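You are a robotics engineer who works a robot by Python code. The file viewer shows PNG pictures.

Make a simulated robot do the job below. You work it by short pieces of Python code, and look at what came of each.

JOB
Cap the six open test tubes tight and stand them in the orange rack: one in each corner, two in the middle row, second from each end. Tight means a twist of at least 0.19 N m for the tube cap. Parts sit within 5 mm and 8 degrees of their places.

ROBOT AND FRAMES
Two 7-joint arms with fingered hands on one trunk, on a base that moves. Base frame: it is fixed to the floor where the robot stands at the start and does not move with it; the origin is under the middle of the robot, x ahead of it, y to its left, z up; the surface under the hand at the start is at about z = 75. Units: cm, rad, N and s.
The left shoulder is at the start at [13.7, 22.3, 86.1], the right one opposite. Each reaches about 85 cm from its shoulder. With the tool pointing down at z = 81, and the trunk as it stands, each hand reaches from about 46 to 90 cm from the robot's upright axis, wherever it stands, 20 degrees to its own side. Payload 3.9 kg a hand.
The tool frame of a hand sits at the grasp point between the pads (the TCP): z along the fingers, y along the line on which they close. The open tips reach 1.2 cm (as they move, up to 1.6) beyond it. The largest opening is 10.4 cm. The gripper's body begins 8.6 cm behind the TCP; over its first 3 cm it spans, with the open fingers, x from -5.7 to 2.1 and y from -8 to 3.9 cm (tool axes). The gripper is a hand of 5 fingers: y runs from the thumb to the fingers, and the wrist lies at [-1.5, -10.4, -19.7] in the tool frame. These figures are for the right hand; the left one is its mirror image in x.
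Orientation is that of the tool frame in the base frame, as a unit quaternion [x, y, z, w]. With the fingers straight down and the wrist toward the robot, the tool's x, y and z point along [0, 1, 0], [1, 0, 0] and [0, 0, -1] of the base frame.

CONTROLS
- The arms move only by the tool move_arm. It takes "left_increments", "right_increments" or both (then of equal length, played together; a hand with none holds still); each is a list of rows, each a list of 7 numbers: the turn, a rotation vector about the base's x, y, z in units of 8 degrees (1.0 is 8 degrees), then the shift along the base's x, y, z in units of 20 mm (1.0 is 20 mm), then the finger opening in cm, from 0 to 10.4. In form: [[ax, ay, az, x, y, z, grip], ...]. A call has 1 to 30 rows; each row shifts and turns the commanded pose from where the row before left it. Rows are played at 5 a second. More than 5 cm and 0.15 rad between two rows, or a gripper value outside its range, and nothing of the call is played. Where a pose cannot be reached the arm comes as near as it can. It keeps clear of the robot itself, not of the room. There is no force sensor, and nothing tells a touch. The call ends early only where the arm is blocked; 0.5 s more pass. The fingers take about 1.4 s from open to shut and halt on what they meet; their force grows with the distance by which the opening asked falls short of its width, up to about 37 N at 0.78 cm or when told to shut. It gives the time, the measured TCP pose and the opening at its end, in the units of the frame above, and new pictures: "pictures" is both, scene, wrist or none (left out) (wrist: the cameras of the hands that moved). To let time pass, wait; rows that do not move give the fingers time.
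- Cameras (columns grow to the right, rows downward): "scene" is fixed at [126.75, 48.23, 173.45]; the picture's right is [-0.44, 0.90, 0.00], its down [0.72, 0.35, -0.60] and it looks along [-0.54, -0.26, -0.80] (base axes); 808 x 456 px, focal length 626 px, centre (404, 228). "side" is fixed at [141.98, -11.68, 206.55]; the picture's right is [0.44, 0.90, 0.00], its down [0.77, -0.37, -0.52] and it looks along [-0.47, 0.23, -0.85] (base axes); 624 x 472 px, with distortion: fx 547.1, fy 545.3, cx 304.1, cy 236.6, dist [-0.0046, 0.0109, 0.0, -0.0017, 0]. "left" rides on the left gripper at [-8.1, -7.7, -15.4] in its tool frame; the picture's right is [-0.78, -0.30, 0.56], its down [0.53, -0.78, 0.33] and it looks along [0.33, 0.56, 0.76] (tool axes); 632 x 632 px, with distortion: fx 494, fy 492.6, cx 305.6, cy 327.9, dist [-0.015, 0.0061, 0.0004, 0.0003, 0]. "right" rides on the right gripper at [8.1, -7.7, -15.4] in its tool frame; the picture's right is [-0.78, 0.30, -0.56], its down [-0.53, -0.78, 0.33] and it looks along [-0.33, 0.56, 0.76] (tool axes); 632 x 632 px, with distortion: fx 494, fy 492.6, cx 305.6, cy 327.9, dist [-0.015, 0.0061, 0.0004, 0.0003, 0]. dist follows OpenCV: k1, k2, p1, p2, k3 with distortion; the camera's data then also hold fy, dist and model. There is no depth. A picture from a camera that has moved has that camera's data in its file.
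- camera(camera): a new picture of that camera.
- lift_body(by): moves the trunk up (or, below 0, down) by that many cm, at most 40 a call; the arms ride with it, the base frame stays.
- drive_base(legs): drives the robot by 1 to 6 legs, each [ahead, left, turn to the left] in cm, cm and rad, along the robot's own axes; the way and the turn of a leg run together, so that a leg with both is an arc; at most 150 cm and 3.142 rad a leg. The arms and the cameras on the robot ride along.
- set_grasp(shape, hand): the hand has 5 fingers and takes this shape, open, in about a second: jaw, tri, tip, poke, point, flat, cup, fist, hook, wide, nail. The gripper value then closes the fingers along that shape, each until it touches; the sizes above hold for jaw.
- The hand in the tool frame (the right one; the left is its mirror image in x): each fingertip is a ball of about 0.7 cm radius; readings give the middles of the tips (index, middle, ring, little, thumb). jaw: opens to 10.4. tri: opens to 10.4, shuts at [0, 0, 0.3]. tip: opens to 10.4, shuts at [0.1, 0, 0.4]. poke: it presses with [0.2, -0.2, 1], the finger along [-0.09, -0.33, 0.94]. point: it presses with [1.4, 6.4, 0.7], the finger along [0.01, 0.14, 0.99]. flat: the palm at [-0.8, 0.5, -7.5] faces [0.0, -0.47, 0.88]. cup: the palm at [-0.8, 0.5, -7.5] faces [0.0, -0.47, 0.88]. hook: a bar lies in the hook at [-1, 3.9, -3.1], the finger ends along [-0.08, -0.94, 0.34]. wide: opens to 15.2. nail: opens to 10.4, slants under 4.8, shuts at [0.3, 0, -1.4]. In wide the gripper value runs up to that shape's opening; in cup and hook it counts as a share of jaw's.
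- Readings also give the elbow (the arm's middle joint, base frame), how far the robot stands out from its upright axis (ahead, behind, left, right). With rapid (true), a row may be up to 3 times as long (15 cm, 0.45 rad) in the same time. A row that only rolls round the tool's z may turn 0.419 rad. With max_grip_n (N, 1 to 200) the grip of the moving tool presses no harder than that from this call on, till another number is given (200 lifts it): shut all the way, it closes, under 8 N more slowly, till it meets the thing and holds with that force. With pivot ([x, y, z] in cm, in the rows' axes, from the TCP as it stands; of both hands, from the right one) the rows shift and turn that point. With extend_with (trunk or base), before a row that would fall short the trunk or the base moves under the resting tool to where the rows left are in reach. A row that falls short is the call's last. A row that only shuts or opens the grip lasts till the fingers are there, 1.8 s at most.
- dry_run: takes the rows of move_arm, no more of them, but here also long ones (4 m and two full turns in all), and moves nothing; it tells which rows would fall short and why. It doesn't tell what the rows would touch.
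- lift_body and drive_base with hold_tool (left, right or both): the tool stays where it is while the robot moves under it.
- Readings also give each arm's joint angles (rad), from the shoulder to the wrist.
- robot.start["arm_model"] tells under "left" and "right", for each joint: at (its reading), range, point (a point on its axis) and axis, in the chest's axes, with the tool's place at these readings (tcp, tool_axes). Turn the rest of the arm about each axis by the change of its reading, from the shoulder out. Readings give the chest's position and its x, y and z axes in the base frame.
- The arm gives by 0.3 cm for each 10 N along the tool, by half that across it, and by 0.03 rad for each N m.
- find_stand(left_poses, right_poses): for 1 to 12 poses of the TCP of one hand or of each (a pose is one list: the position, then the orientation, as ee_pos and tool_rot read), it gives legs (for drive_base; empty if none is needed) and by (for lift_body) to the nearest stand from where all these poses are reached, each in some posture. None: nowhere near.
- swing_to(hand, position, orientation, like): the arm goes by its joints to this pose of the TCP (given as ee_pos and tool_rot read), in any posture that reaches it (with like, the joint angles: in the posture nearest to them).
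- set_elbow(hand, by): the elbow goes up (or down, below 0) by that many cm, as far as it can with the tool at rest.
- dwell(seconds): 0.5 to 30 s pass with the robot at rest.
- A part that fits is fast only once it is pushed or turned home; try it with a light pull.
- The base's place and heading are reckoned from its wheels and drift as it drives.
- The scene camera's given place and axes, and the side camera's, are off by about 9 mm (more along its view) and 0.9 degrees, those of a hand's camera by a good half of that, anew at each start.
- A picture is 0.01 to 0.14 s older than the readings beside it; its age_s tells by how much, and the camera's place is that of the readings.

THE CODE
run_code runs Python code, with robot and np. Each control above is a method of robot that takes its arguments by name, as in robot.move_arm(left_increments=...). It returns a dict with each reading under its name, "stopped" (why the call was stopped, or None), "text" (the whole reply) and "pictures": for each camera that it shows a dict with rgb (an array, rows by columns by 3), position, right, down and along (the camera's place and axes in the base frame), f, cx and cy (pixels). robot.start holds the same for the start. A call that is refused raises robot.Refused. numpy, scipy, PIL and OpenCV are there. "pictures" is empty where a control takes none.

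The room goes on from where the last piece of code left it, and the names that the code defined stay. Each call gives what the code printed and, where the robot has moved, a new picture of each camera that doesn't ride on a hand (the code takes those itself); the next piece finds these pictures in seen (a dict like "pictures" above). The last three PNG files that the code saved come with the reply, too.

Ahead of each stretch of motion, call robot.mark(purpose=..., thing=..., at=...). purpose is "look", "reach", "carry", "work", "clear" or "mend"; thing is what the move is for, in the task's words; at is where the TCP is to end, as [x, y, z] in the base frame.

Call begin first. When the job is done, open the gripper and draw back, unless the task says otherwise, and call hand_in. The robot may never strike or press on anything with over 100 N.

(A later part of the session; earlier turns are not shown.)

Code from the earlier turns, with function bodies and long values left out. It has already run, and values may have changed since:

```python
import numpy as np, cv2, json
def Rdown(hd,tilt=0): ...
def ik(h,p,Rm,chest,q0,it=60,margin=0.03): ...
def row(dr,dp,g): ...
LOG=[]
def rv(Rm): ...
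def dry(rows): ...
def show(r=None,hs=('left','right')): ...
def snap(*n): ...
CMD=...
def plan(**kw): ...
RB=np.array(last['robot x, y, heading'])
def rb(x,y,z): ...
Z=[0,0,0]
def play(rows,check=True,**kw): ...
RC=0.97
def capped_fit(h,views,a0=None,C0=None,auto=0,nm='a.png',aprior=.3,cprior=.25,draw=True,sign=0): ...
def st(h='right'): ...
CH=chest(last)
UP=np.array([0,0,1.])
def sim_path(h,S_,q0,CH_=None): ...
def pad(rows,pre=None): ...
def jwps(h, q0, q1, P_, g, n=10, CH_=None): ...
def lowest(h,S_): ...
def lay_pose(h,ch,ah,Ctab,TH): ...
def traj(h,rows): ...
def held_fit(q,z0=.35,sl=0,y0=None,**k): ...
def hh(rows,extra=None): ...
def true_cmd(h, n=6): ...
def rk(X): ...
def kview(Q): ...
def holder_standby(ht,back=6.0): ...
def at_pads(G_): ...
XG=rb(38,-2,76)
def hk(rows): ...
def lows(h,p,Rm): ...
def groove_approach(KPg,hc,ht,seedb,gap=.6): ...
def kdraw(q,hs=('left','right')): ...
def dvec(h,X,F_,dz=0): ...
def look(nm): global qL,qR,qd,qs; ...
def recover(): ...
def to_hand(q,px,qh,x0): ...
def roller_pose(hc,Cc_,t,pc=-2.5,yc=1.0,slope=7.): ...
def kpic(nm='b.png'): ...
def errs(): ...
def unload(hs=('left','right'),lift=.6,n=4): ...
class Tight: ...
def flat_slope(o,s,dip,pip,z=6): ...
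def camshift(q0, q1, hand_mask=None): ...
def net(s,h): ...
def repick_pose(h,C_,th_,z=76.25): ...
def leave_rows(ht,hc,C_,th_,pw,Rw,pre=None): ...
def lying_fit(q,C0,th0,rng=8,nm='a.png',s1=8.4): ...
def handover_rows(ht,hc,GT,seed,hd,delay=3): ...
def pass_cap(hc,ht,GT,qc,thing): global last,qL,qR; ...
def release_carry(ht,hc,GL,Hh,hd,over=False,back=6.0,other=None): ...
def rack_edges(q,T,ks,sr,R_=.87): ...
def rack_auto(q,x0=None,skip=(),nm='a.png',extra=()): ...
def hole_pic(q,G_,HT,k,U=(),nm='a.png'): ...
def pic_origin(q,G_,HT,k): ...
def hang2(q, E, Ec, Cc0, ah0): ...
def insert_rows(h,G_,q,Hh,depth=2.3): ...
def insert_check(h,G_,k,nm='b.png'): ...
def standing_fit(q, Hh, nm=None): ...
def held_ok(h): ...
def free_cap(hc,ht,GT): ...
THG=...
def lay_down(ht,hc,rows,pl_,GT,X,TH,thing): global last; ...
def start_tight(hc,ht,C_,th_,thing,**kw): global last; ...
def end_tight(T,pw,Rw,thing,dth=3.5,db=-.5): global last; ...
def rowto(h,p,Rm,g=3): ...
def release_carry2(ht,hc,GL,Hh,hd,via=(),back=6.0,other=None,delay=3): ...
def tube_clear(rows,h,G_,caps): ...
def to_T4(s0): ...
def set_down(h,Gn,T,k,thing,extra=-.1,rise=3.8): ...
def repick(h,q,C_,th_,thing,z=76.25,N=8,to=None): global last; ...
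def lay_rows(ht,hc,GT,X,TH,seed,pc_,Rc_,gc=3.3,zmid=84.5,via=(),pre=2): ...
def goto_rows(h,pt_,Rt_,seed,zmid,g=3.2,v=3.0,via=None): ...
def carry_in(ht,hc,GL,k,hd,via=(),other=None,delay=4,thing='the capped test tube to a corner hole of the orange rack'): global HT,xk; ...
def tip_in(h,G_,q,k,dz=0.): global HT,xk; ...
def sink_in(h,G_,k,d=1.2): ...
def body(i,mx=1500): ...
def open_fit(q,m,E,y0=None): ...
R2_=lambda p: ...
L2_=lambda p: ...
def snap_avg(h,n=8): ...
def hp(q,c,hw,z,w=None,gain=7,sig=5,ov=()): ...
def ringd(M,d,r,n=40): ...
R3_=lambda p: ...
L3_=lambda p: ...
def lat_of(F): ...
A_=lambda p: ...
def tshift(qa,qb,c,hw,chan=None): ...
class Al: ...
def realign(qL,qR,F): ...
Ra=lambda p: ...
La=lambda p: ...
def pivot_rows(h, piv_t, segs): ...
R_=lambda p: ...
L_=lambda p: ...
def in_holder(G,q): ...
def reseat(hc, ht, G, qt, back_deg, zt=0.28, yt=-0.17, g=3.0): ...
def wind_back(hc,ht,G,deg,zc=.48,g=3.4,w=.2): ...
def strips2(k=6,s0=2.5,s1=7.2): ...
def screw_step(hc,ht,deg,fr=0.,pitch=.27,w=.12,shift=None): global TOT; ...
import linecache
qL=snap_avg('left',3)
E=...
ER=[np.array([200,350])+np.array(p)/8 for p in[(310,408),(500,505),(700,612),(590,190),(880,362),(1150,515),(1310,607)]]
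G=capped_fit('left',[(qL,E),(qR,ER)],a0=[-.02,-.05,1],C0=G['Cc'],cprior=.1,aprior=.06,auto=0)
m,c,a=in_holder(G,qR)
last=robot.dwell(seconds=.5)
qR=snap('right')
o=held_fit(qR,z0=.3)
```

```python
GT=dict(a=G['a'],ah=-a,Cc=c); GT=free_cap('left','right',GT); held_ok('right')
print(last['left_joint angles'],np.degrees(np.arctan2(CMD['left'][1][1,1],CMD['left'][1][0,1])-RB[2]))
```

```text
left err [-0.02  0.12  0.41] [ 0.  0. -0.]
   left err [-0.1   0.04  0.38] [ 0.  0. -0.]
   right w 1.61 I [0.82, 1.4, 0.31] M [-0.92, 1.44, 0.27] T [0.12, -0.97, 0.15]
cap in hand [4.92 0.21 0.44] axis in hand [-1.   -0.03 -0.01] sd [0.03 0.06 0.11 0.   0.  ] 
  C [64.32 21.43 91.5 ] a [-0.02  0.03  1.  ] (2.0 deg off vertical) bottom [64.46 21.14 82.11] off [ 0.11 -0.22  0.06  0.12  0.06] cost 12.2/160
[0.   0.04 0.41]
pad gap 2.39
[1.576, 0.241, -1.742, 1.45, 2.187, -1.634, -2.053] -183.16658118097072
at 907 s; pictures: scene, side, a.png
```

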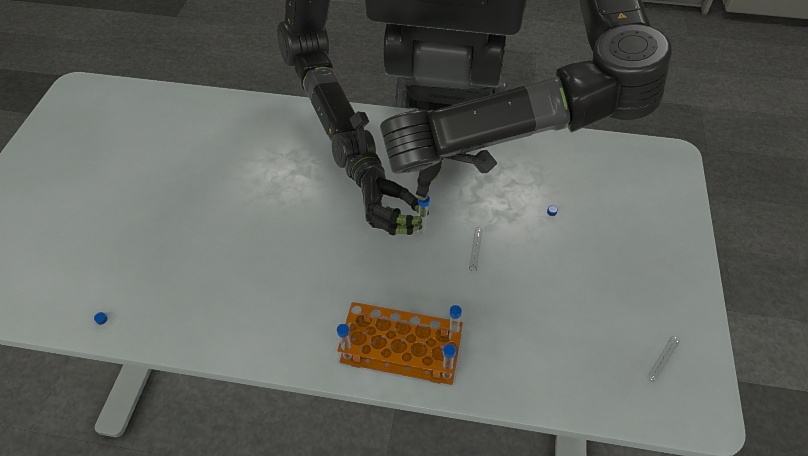

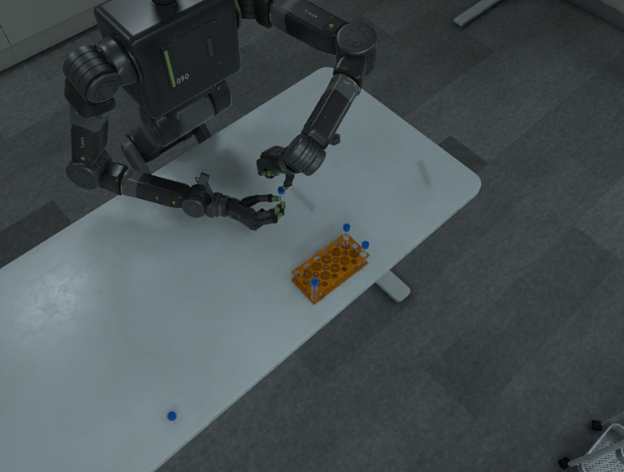

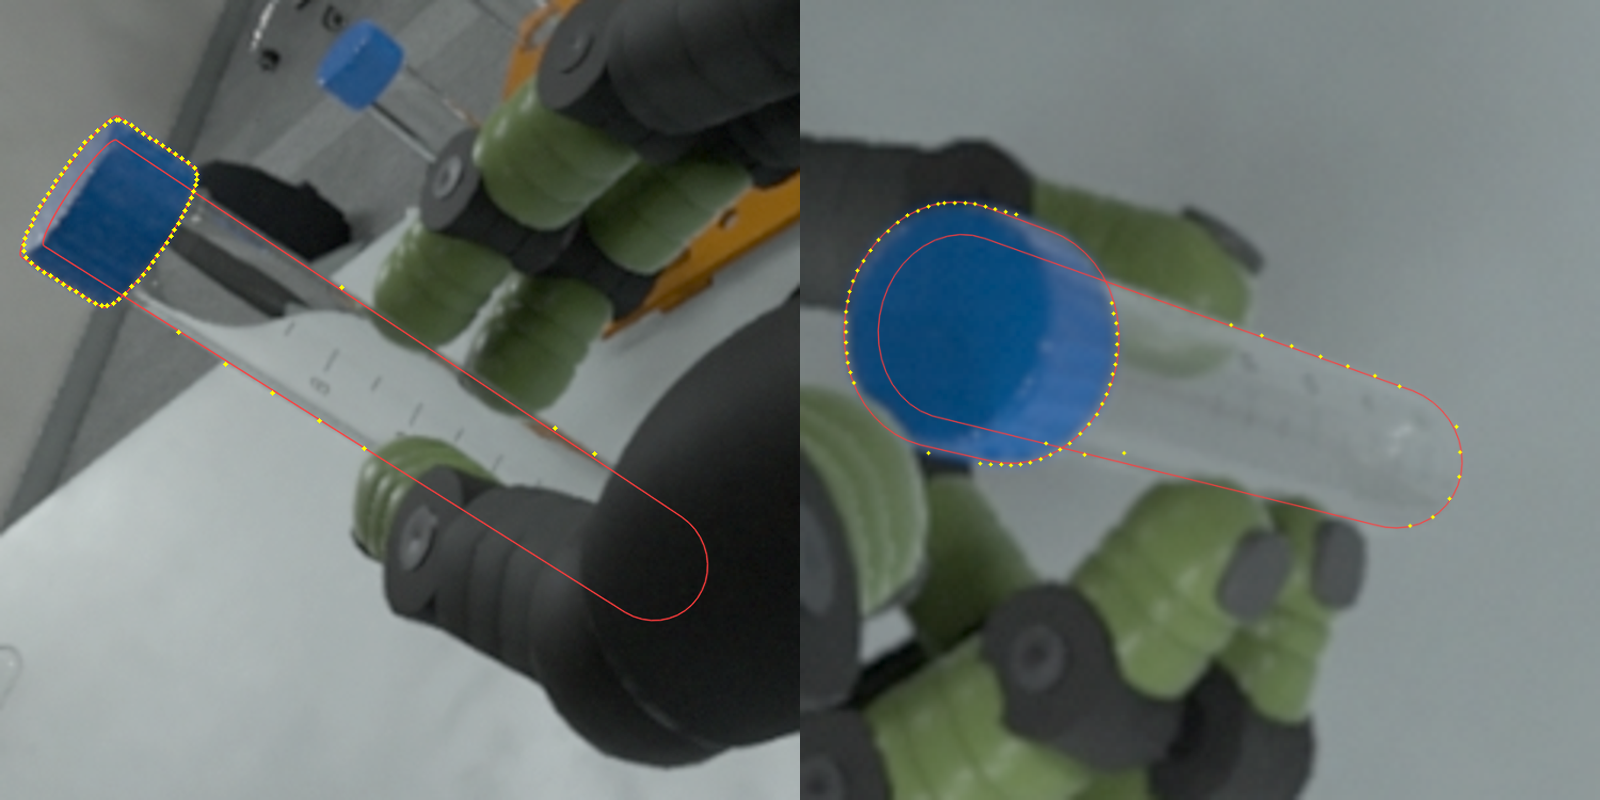

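```python
def lay_rows2(ht,hc,GT,X,TH,seed,wps,zmid=84.5,pre=2):
    pl_,Rl_=lay_pose(ht,GT['Cc'],-GT['ah'],X,TH); p,Rm=CMD[ht]; q0=np.array(last[ht+'_joint angles'])
    q1,ok=ik(ht,pl_+UP*3,Rl_,CH,seed,it=100); print(np.round(q1,2),ok)
    W=jwps(ht,q0,q1,[p,np.r_[(p[:2]+pl_[:2])/2,zmid],pl_+UP*3],0)
    r1,S1=plan(v=2.6,w=.12,**{ht:[w[:3] for w in W[:-1]]+[(pl_+UP*3,Rl_,0),(pl_+UP*.7,Rl_,0)]})
    r2,S2=plan(**{hc:wps})
    rows=pad({**r1,**r2},{ht:pre}); low=[min((p_+R_@GT['Cc'])[2]-RC,(p_+R_@GT['Bh'])[2]-.75) for p_,R_ in traj(ht,rows)]
    print(len(r1[ht]),len(r2[hc]),dry(rows),hh(rows),'tube low',np.round(low,1),'hand low',lowest(ht,S1[ht][:-3]),np.round(sim_path(ht,S1[ht],q0)[-1],2)); print(np.round(sim_path(hc,S2[hc],last[hc+'_joint angles'])[::3],2)); return rows,pl_,Rl_
D_=lambda d:Rdown(RB[2]+np.radians(d))
wps=[(rb(35.5,7,96),D_(-140),3.3),(rb(35.5,12,95),D_(-90),3.3),(rb(36.5,14.5,92),D_(-35),3.3),(rb(37,14.5,87),Rdown(THG-np.pi/2),3.3)]
rows,pl_,Rl_=lay_rows2('right','left',GT,XG,THG,[1.2,.55,-2.,1.95,.3,-1.1,1.9],wps,pre=5)
print(pl_)
```

```text
[ 1.32  0.57 -2.05  2.03  0.34 -1.12  1.75] True
16 27 every row is in reach [ 5.8  6.   6.5  7.1  7.5  7.7  8.3  9.1  9.9 10.6 11.4 12.5 13.6 14.  13.4 12.8 12.3 11.9 11.7 11.8 12.2 12.8 11.9 10.4  8.9  7.5  6.7  6.3] tube low [81.1 81.1 81.1 81.1 81.1 81.1 80.9 80.6 80.4 80.2 80.1 80.  79.7 79.4 79.  78.7 78.5 78.3 78.2 77.9 76.6 75.8 75.8 75.8 75.8 75.8 75.8 75.8] hand low 78.83976809248949 [ 0.78  0.64 -1.46  1.97  0.22 -1.21  1.29  1.  ]
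[[ 1.57  0.24 -1.74  1.44  2.18 -1.63 -2.06  1.  ]
 [ 1.58  0.38 -1.74  1.54  2.22 -1.49 -1.81  1.  ]
 [ 1.61  0.56 -1.76  1.69  2.23 -1.29 -1.51  1.  ]
 [ 1.63  0.73 -1.81  1.84  2.16 -1.05 -1.2   1.  ]
 [ 1.69  0.89 -1.91  2.    2.   -0.81 -0.82  1.  ]
 [ 1.78  0.97 -2.06  2.14  1.63 -0.6  -0.23  1.  ]
 [ 1.74  1.01 -2.07  2.25  1.04 -0.65  0.58  1.  ]
 [ 1.58  0.98 -1.97  2.33  0.67 -0.94  1.17  1.  ]
 [ 1.43  0.86 -1.91  2.33  0.5  -1.29  1.62  1.  ]
 [ 1.35  0.75 -1.88  2.28  0.49 -1.5   1.87  1.  ]]
[68.83 13.45 76.39]
at 907 s; pictures: scene, side
```

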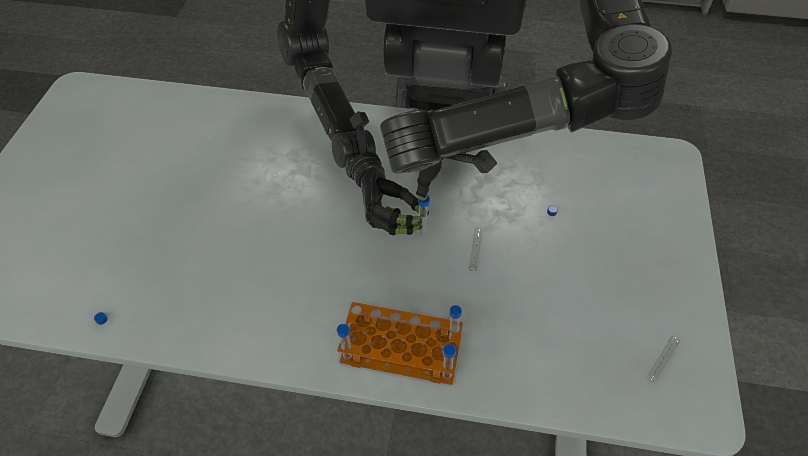

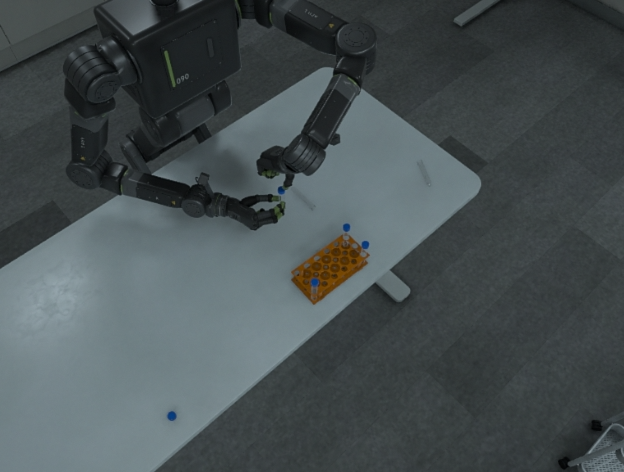

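```python
import io,contextlib
with contextlib.redirect_stdout(io.StringIO()) as o_: rows,pl_,Rl_=lay_rows2('right','left',GT,XG,THG,[1.2,.55,-2.,1.95,.3,-1.1,1.9],wps,pre=8)
print(o_.getvalue()[:330]); print(hh(rows,('right',GT['Cc'],GT['ah'])))
rows['right']=rows['right'][:24]
if hh(pad(rows),('right',GT['Cc'],GT['ah'])).min()>1.5:
    CT,thT=lay_down('right','left',rows,pl_,GT,XG,THG,'fourth capped test tube'); print(CT,np.degrees(thT-THG)); show()
```

```text
[ 1.32  0.57 -2.05  2.03  0.34 -1.12  1.75] True
16 27 every row is in reach [ 5.8  6.   6.5  7.1  7.5  7.7  8.   8.1  8.2  8.7  9.7 10.6 11.5 12.5 13.1 13.8 14.6 15.5 15.1 14.7 14.3 12.2 10.4  9.7  8.9  7.5  6.7  6.3] tube low [81.1 81.1 81.1 81.1 81.1 81.1 81.1 81.1 81.1 80.9 80.6 80.4 80.2 80.1 80.  79.7 79.4 79.  78.7 78.5 7
[ 2.1  2.3  2.7  2.9  3.1  3.4  3.7  3.9  4.1  4.7  5.5  6.5  7.4  8.1  8.7  9.5 10.4 11.5 12.4 13.5 14.3 12.2 10.4  9.7  8.9  7.5  6.7  6.3]
   right err [ 0.06 -0.08  0.04] [ 0.  0. -0.]
   left err [-0.08 -0.02  0.26] [-0.01  0.    0.  ]
   right w 1.48 I [0.82, 1.4, 0.31] M [-0.91, 1.37, 0.28] T [0.1, -1.16, 0.19]
   right err [ 0.01 -0.06 -0.01] [ 0.  0. -0.]
   right err [-0.05 -0.25  0.07] [ 0.  0. -0.]
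cap [67.01 17.8  76.09] th 114.6
[67.01 17.8  76.09] -0.19999999999998755
t 915.9 stopped None chest [27.17, 9.84, 121.28]
left [61.55 33.64 87.26] x [-0.42  0.91 -0.01] z [-0.   -0.01 -1.  ] hd 25.1 w 3.3 
   q [1.333, 0.75, -1.855, 2.281, 0.497, -1.52, 1.866] elb [43.07, 58.94, 114.26] 
   tips [[-0.87, 2.3, 0.38], [0.95, 2.37, 0.36], [2.56, -0.66, -5.57], [3.65, -0.79, -6.21], [0.06, -2.5, 0.29]]
right [68.78 13.2  79.7 ] x [-0.45  0.89  0.03] z [-0.01  0.03 -1.  ] hd 26.7 w 3.26 
   q [0.768, 0.654, -1.403, 2.035, 0.246, -1.26, 1.25] elb [59.69, -23.39, 101.89] 
   tips [[0.91, 2.28, 0.44], [-0.95, 2.34, 0.33], [-2.43, -0.64, -5.51], [-3.59, -0.81, -6.22], [-0.08, -2.38, 0.25]]
at 916 s; pictures: scene, side, a.png
```

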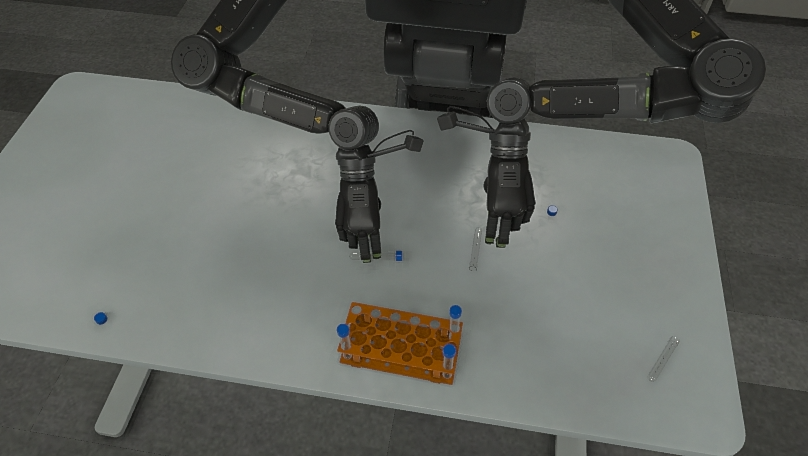

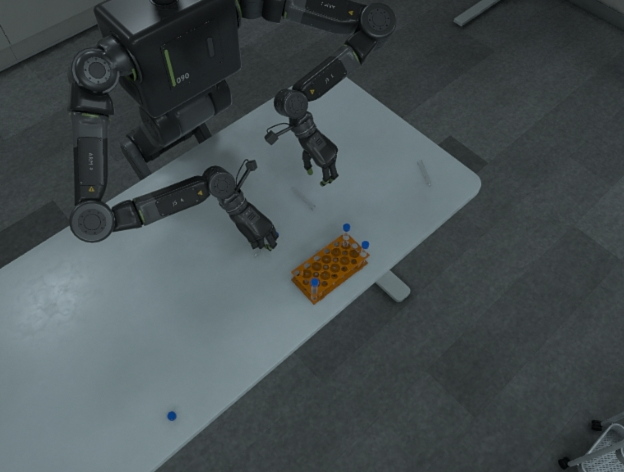

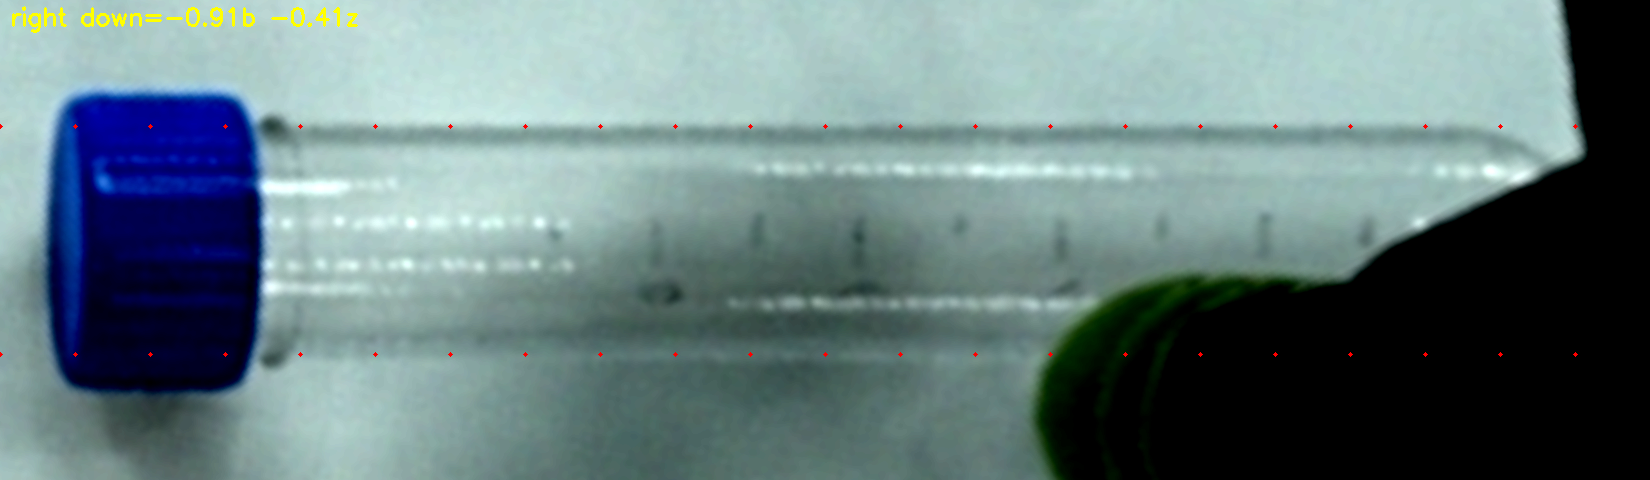

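```python
for i in range(300,400):
    try: b=body(i,700)
    except Exception: continue
    if b and ('start_tight(' in b or 'TT.roll' in b or 'end_tight(' in b or 'TT.press' in b) and 'inspect' not in b: print('---',i); print(b)
```

```text
at 916 s; pictures: none, as the robot has not moved
```

```python
TT=start_tight('left','right',CT,thT,'fourth capped test tube',yaw=3); print(TT.ok); TT.errs('hover'); TT.pics(1)
```

```text
15 every row is in reach [4.4 4.1 3.8 3.7 3.9 4.3 4.8 5.1 5.4 4.9 4.5 3.9 3.1 2.7 2.8 2.9]
[ 1.54  0.59 -2.52  1.56  0.34  0.34  0.39  1.  ] [ 1.07  0.13 -1.91  1.69  0.4  -1.61  2.01  1.  ]
[4.4 5.1 6.7 8.5 9.3 9.3 9.4 9.6 9.6 8.9 8.3 7.7 7.1 6.4 5.3 4.  3.1 2.9 2.9]
   right err [-0.01  0.09  0.02] [ 0.  0. -0.]
   left err [0.14 0.17 0.25] [ 0.  0. -0.]
   left w 0.21 I [-0.64, 0.17, -5.24] M [1.07, 0.15, -4.96] T [-4.86, 4.78, -4.09]
   right w 0.2 I [0.67, 0.24, -5.25] M [-0.99, 0.21, -5.03] T [4.83, 4.85, -4.1]
cap [67.02 18.06 76.09] th 114.4
moved [ 0.22  0.12 -0.  ] turned -0.2
True
  hover left  err [0.1  0.16 0.22] mrad [ 2.  0. -2.] force (a,b,z) [2. 2. 5.] at [0.1  0.16 0.82] tips [[-0.64, 0.17, -5.24], [1.07, 0.15, -4.96], [2.69, -0.25, -5.35]]
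  hover right err [0.04 0.09 0.08] mrad [ 1.  4. -1.] force (a,b,z) [1. 2. 2.] at [0.04 0.09 0.68] tips [[0.67, 0.24, -5.25], [-0.99, 0.21, -5.03], [-2.69, -0.13, -5.41]]
at 924 s; pictures: scene, side, a.png, b.png
```

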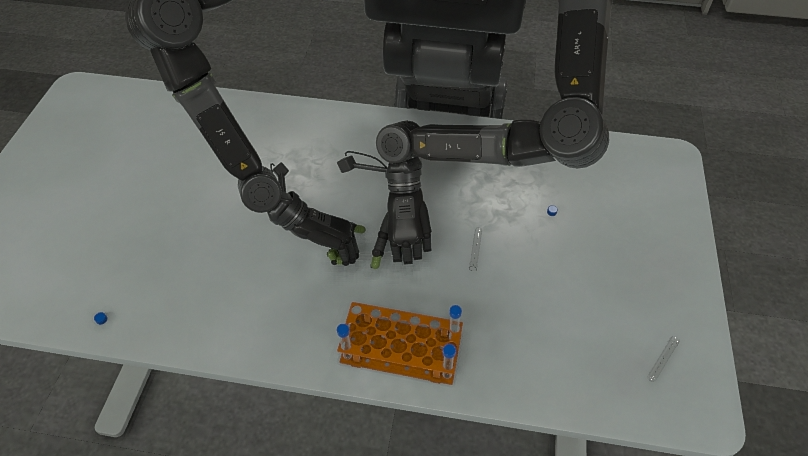

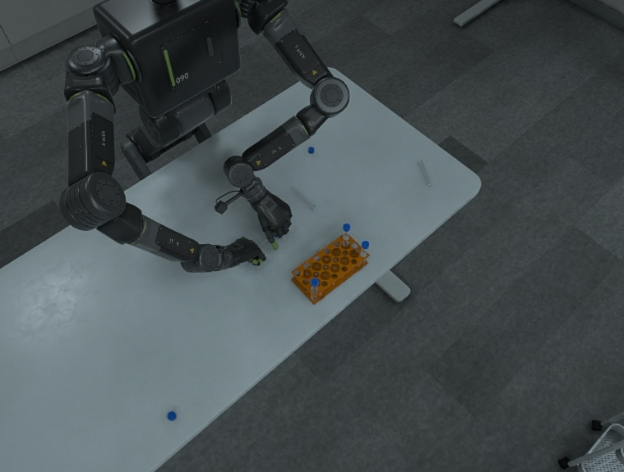

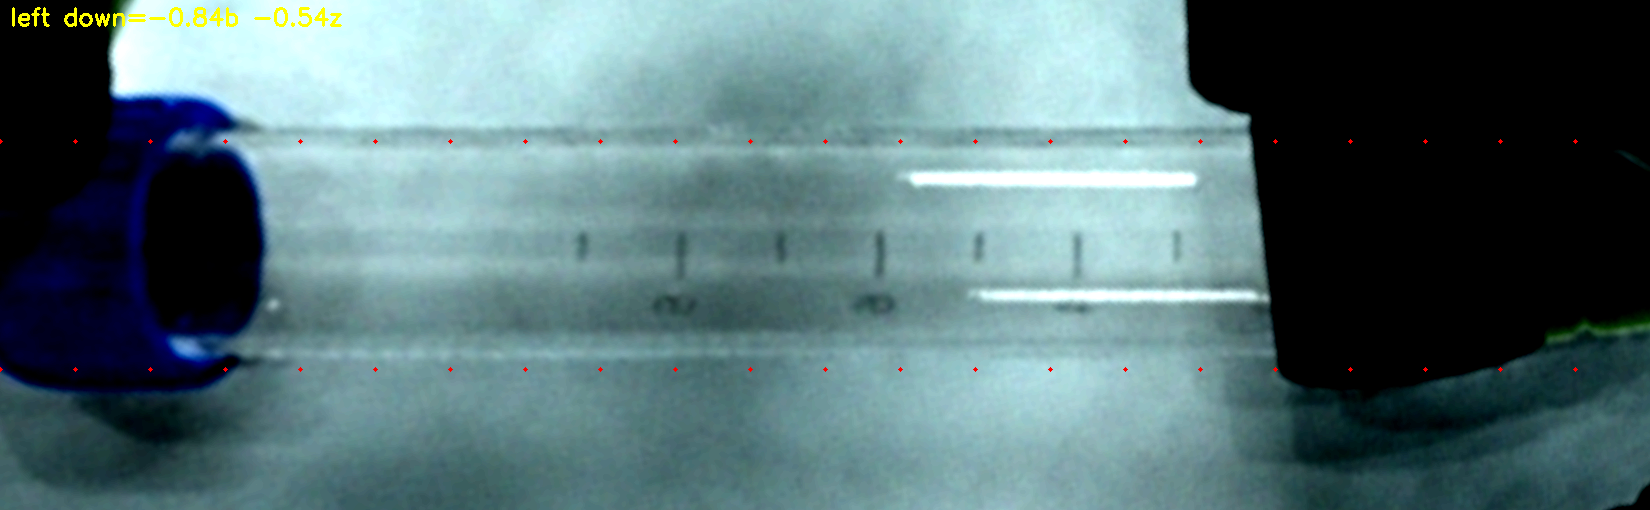

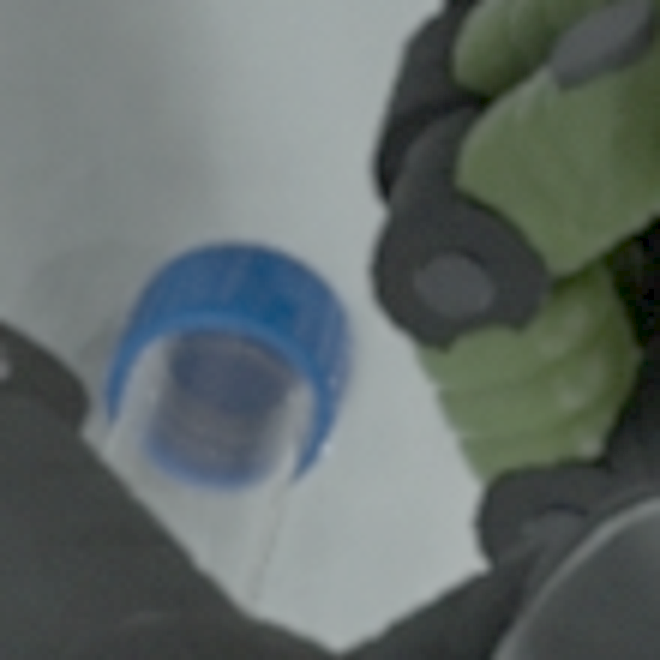

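```python
for h in('left','right'):
    o_=true_cmd(h); print(h,np.round(o_[0]-CMD[h][0],3),np.round(np.degrees(rv(o_[1]@CMD[h][1].T)),2))
```

```text
left [0.06 0.09 0.18] [ 0.56 -0.13 -0.27]
right [0.06 0.31 0.  ] [ 2.2  -0.46  1.48]
at 924 s; pictures: scene, side
```

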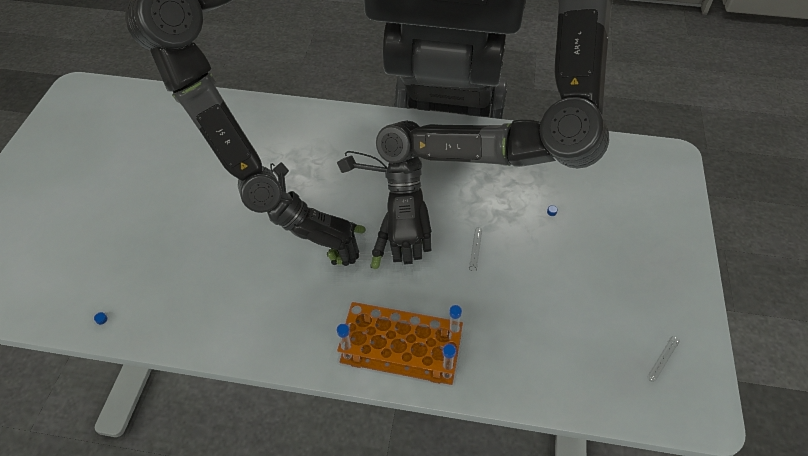

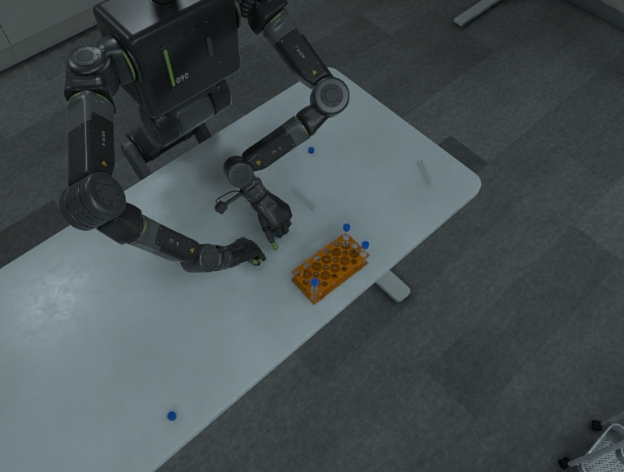

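```python
def sync(hs=('left','right')):
    for h in hs:
        p,Rm,P=true_cmd(h); T=np.array(last[h+'_fingertips']); Rm=CMD[h][1]; pn=(P-T@Rm.T).mean(0); print(h,'bookkeeping off by',np.round(pn-CMD[h][0],2)); CMD[h]=(pn,Rm)
sync()
TT.hov={h:TT.q[h]['tool'][0]-CMD[h][0] for h in('left','right')}; TT.errs('hover')
```

```text
left bookkeeping off by [0.05 0.04 0.19]
right bookkeeping off by [ 0.02  0.08 -0.01]
  hover left  err [0.08 0.1  0.03] mrad [ 2.  0. -2.] force (a,b,z) [1. 2. 1.] at [0.1  0.16 0.82] tips [[-0.64, 0.17, -5.24], [1.07, 0.15, -4.96], [2.69, -0.25, -5.35]]
  hover right err [-0.03  0.03  0.09] mrad [ 1.  4. -1.] force (a,b,z) [-1.  1.  2.] at [0.04 0.09 0.68] tips [[0.67, 0.24, -5.25], [-0.99, 0.21, -5.03], [-2.69, -0.13, -5.41]]
at 924 s; pictures: scene, side
```

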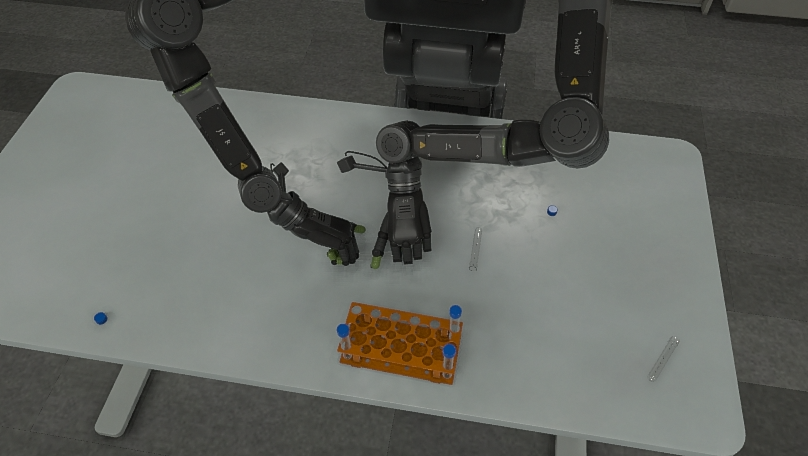

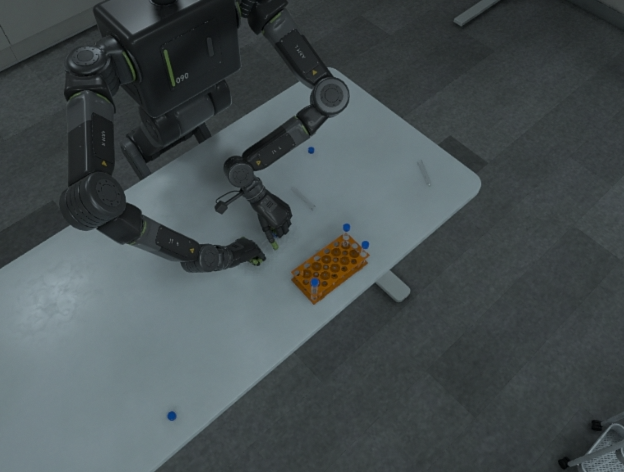

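```python
TT.press(Nc=51,Nb=53,pre=1); print(last['stopped']); TT.pics(2)
```

```text
2.8
   left err [ 0.74 -0.24  1.96] [-0.01 -0.04 -0.  ]
   right err [0.03 0.6  2.09] [0.04 0.01 0.01]
  pressed left  err [-0.54  0.49  1.99] mrad [-29. -24.  -1.] force (a,b,z) [ 2.  2. 47.] at [ 0.04  0.14 -0.22] tips [[-0.65, 0.11, -5.51], [1.07, 0.15, -4.96], [2.69, -0.25, -5.35]]
  pressed right err [0.54 0.26 2.08] mrad [-7. 45.  4.] force (a,b,z) [ 5. -0. 50.] at [ 0.09  0.01 -0.22] tips [[0.67, 0.24, -5.25], [-1.02, 0.23, -4.91], [-2.69, -0.13, -5.41]]
None
at 926 s; pictures: scene, side, a.png, b.png
```

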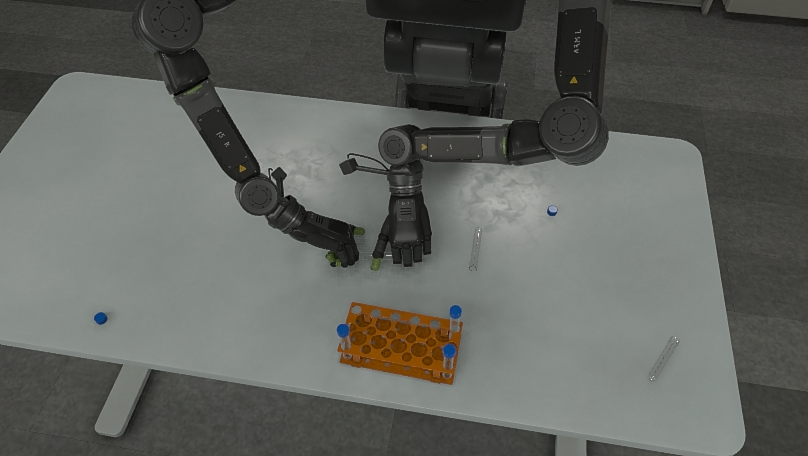

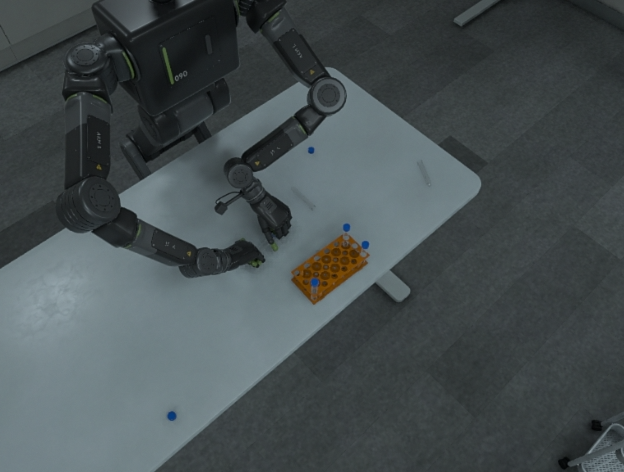

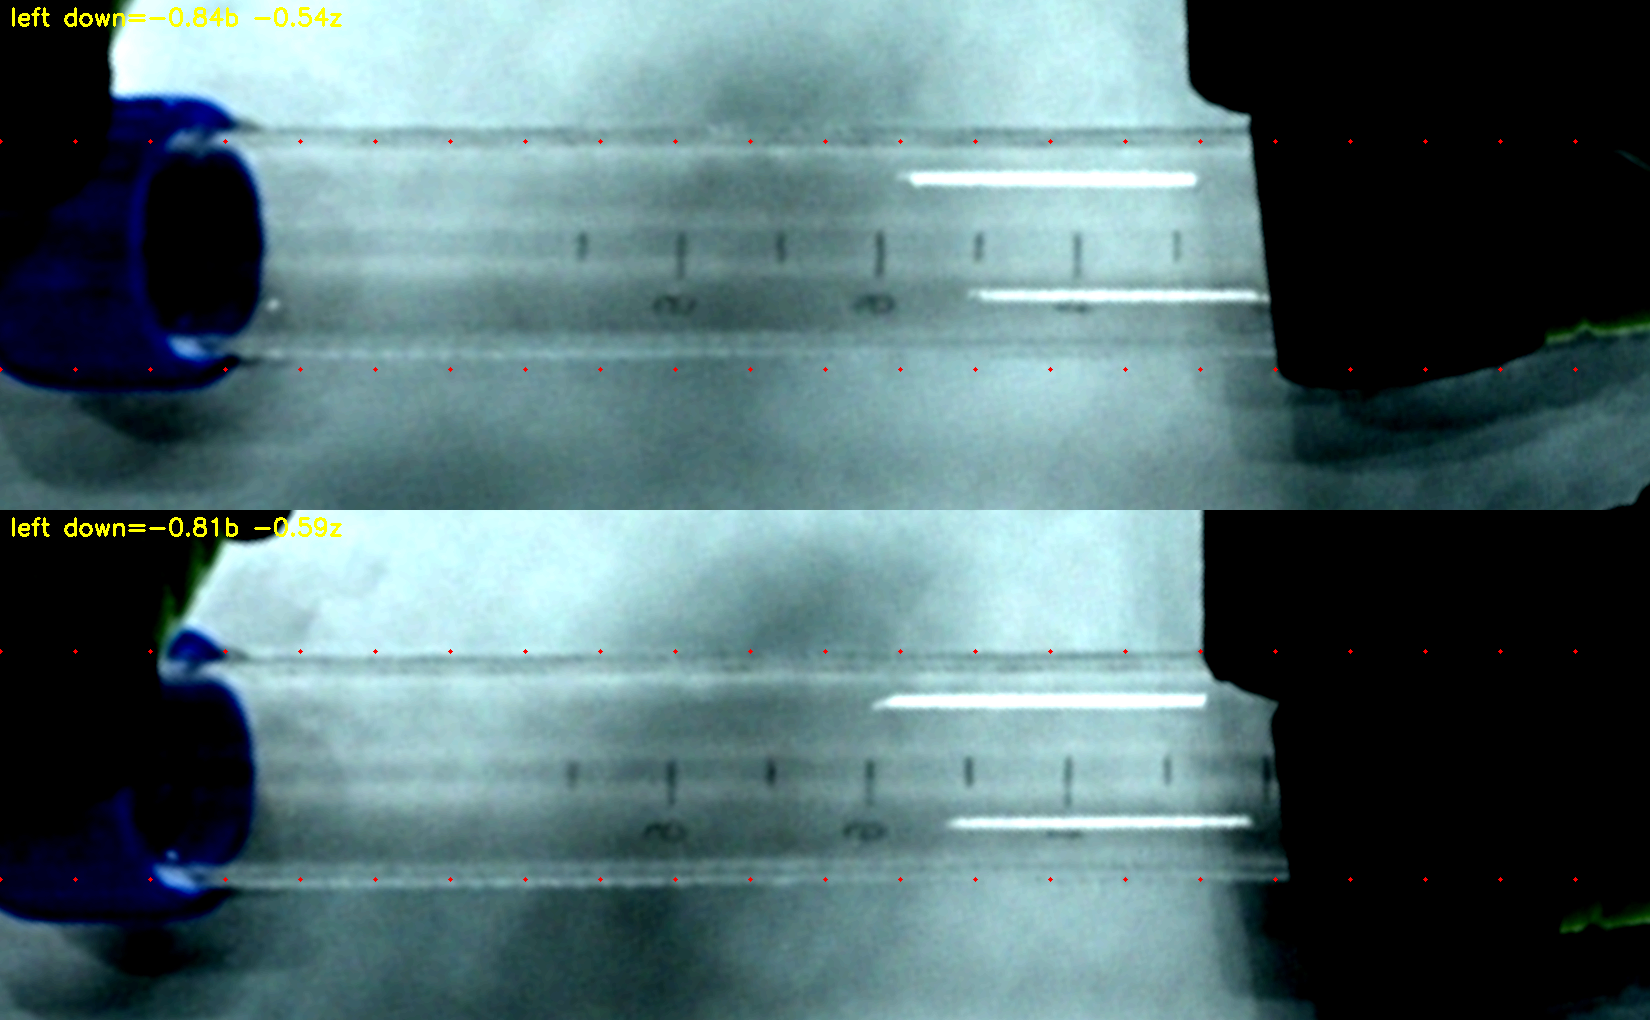

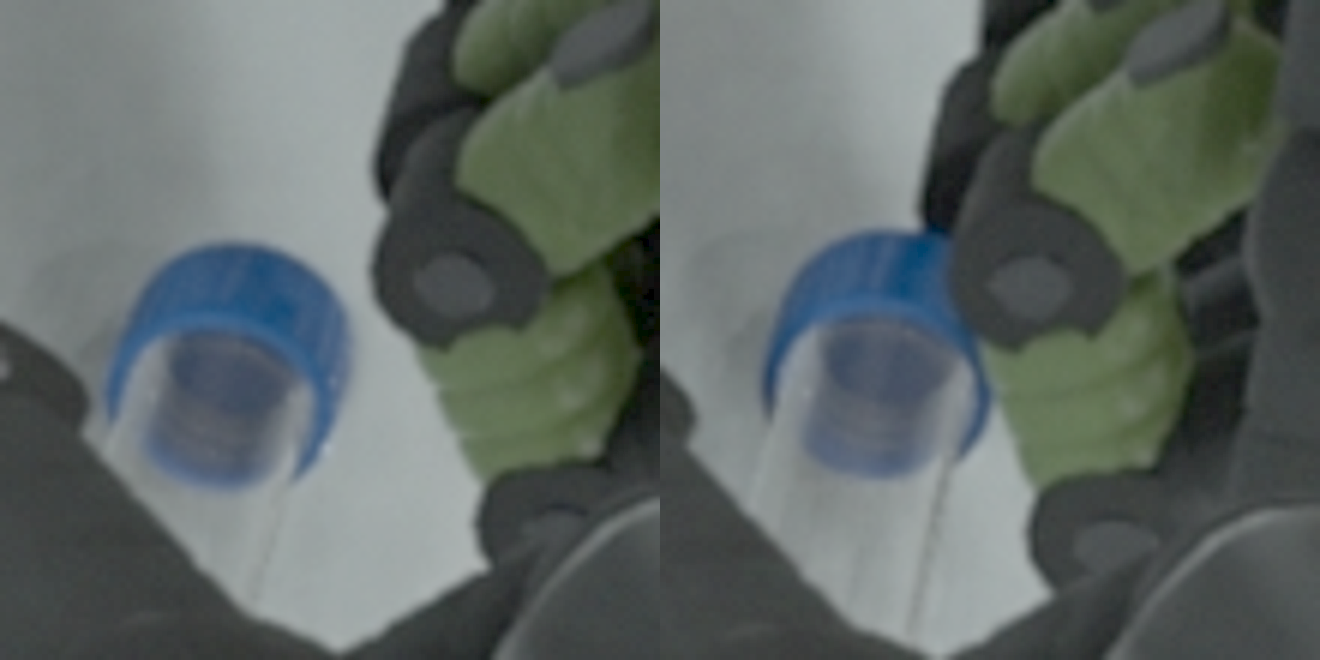

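```python
TT.roll(Fb=16,db=.2,dc=1.05,ub=.03); print(last['stopped']); TT.pics(2)
```

```text
right err [-0.69  0.44  2.1 ] [0.05 0.01 0.02]
   left err [0.92 0.   2.2 ] [-0.01 -0.05  0.01]
  rolled left  err [-0.46  0.84  2.26] mrad [-40. -24.  13.] force (a,b,z) [ 4.  9. 54.] at [-0.09 -1.22 -0.05] tips [[-0.68, 0.14, -5.16], [1.07, 0.15, -4.96], [2.69, -0.25, -5.35]]
  rolled right err [ 0.67 -0.41  2.06] mrad [-11.  48.  18.] force (a,b,z) [  6. -18.  51.] at [ 0.19 -0.22 -0.26] tips [[0.78, 0.1, -5.17], [-1.01, 0.15, -5.02], [-2.69, -0.13, -5.41]]
None
at 928 s; pictures: scene, side, a.png, b.png
```

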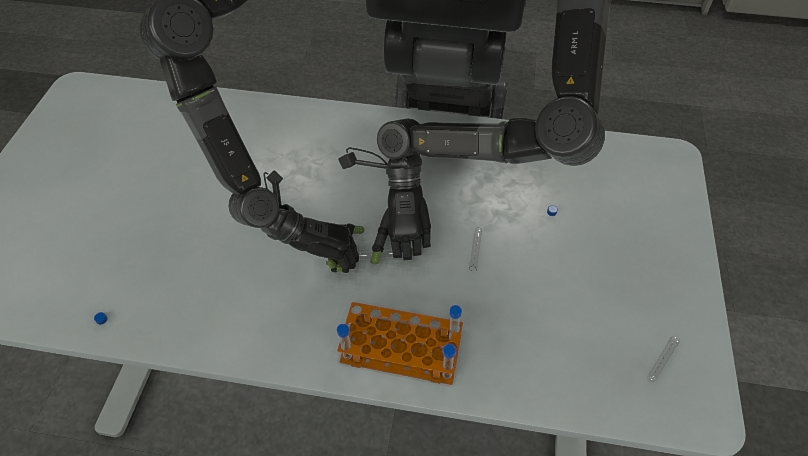

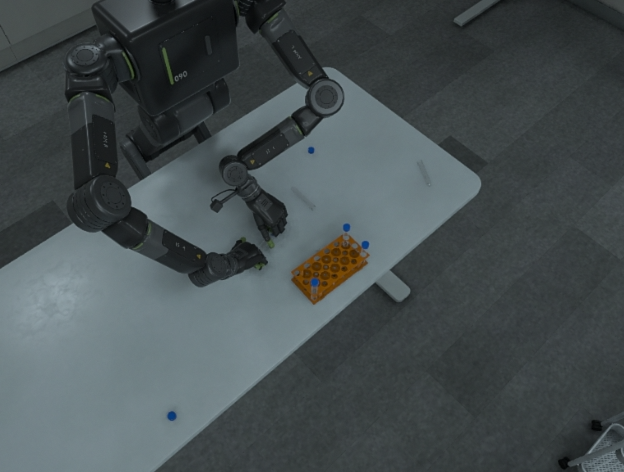

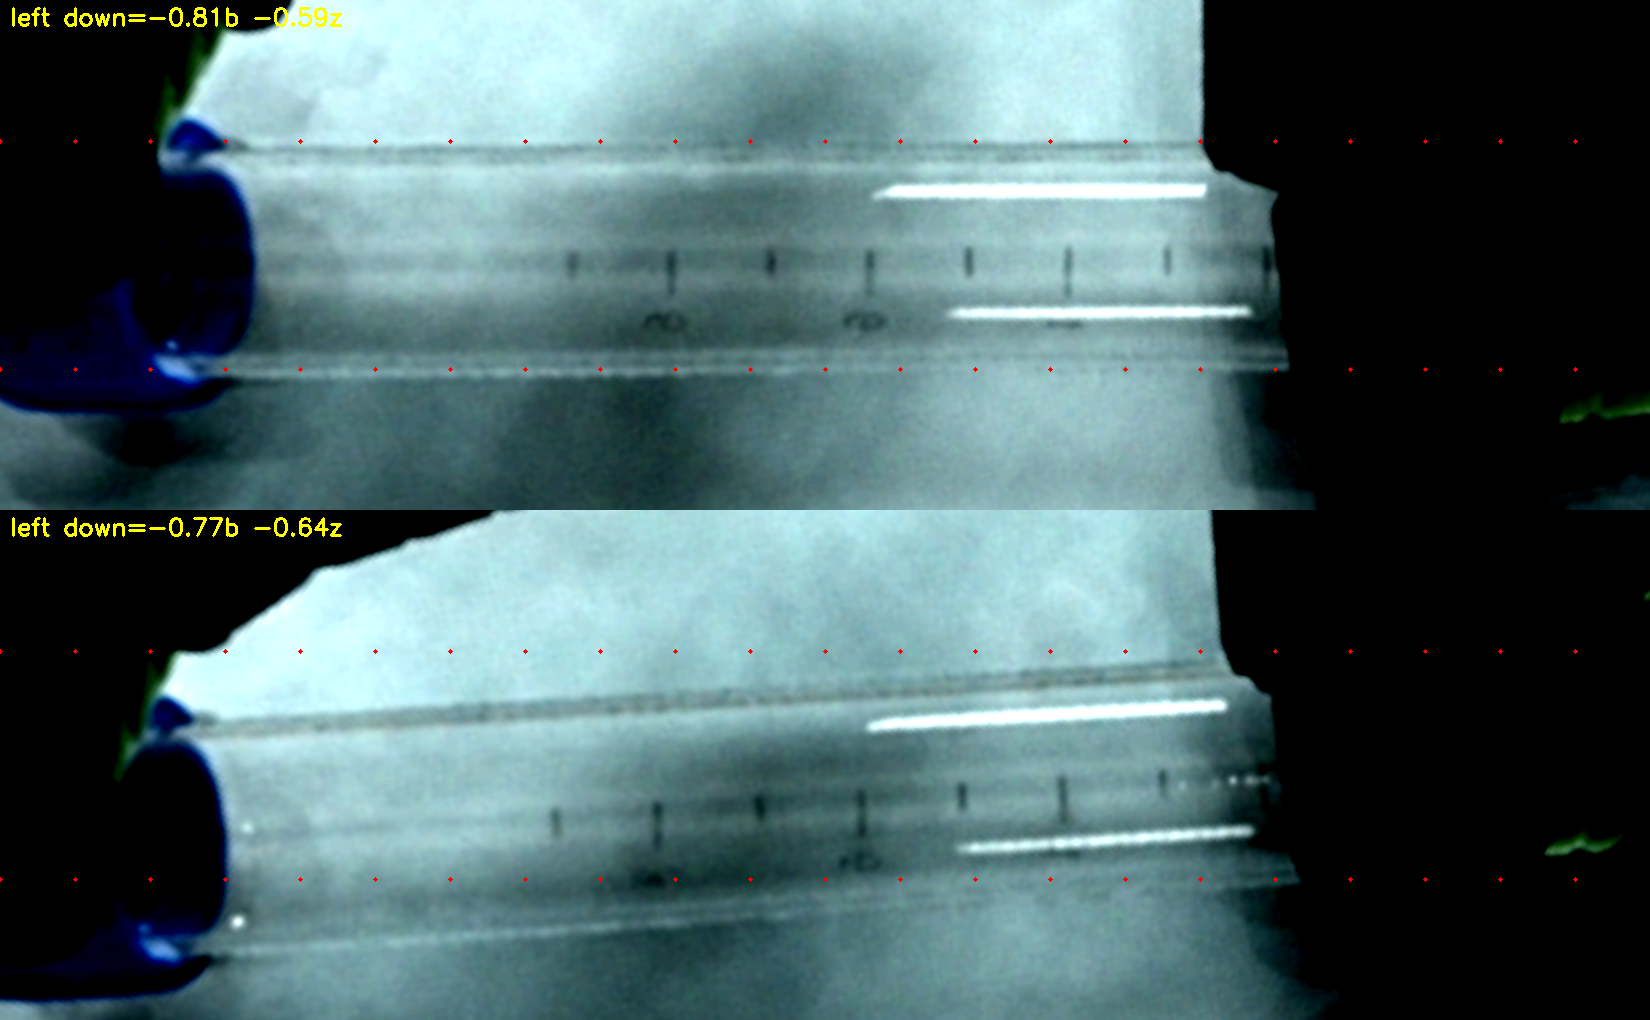

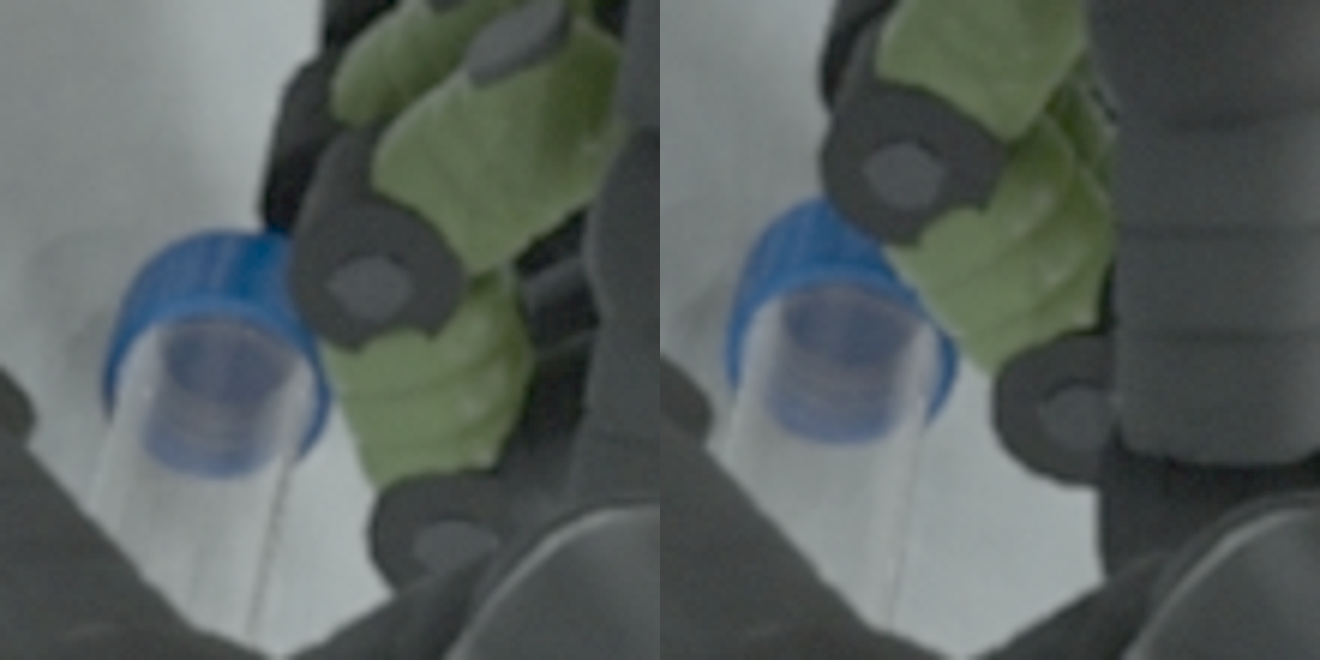

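```python
ks=sorted([k for k in linecache.cache if k.startswith('code')],key=lambda k:int(k[4:]) if k[4:].isdigit() else -1); print(len(ks),ks[:5],ks[-5:])
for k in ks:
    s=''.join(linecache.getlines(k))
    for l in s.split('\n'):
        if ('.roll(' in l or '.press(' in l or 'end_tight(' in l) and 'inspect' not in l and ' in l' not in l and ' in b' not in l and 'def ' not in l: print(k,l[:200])
```

```text
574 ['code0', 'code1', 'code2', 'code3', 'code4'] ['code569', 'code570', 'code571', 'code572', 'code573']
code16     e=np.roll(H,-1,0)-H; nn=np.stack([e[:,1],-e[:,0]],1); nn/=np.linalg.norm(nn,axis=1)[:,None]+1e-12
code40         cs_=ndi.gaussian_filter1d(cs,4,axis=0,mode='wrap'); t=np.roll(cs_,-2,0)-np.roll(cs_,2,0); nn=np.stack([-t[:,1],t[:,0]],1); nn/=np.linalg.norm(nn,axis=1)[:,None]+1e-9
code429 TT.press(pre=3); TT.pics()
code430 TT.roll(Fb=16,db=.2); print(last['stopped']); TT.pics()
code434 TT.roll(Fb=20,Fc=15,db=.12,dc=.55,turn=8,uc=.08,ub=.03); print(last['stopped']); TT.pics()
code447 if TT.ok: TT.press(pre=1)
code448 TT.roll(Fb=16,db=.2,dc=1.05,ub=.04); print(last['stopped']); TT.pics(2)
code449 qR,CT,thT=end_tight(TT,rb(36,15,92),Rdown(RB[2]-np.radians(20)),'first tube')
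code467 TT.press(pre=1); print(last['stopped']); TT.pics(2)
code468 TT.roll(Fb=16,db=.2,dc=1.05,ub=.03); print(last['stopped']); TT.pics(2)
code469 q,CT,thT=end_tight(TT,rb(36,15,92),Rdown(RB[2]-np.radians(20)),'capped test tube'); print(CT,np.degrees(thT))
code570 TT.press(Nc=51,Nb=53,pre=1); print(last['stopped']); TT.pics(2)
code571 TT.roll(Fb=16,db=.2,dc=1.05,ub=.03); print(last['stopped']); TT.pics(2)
at 928 s; pictures: none, as the robot has not moved
```

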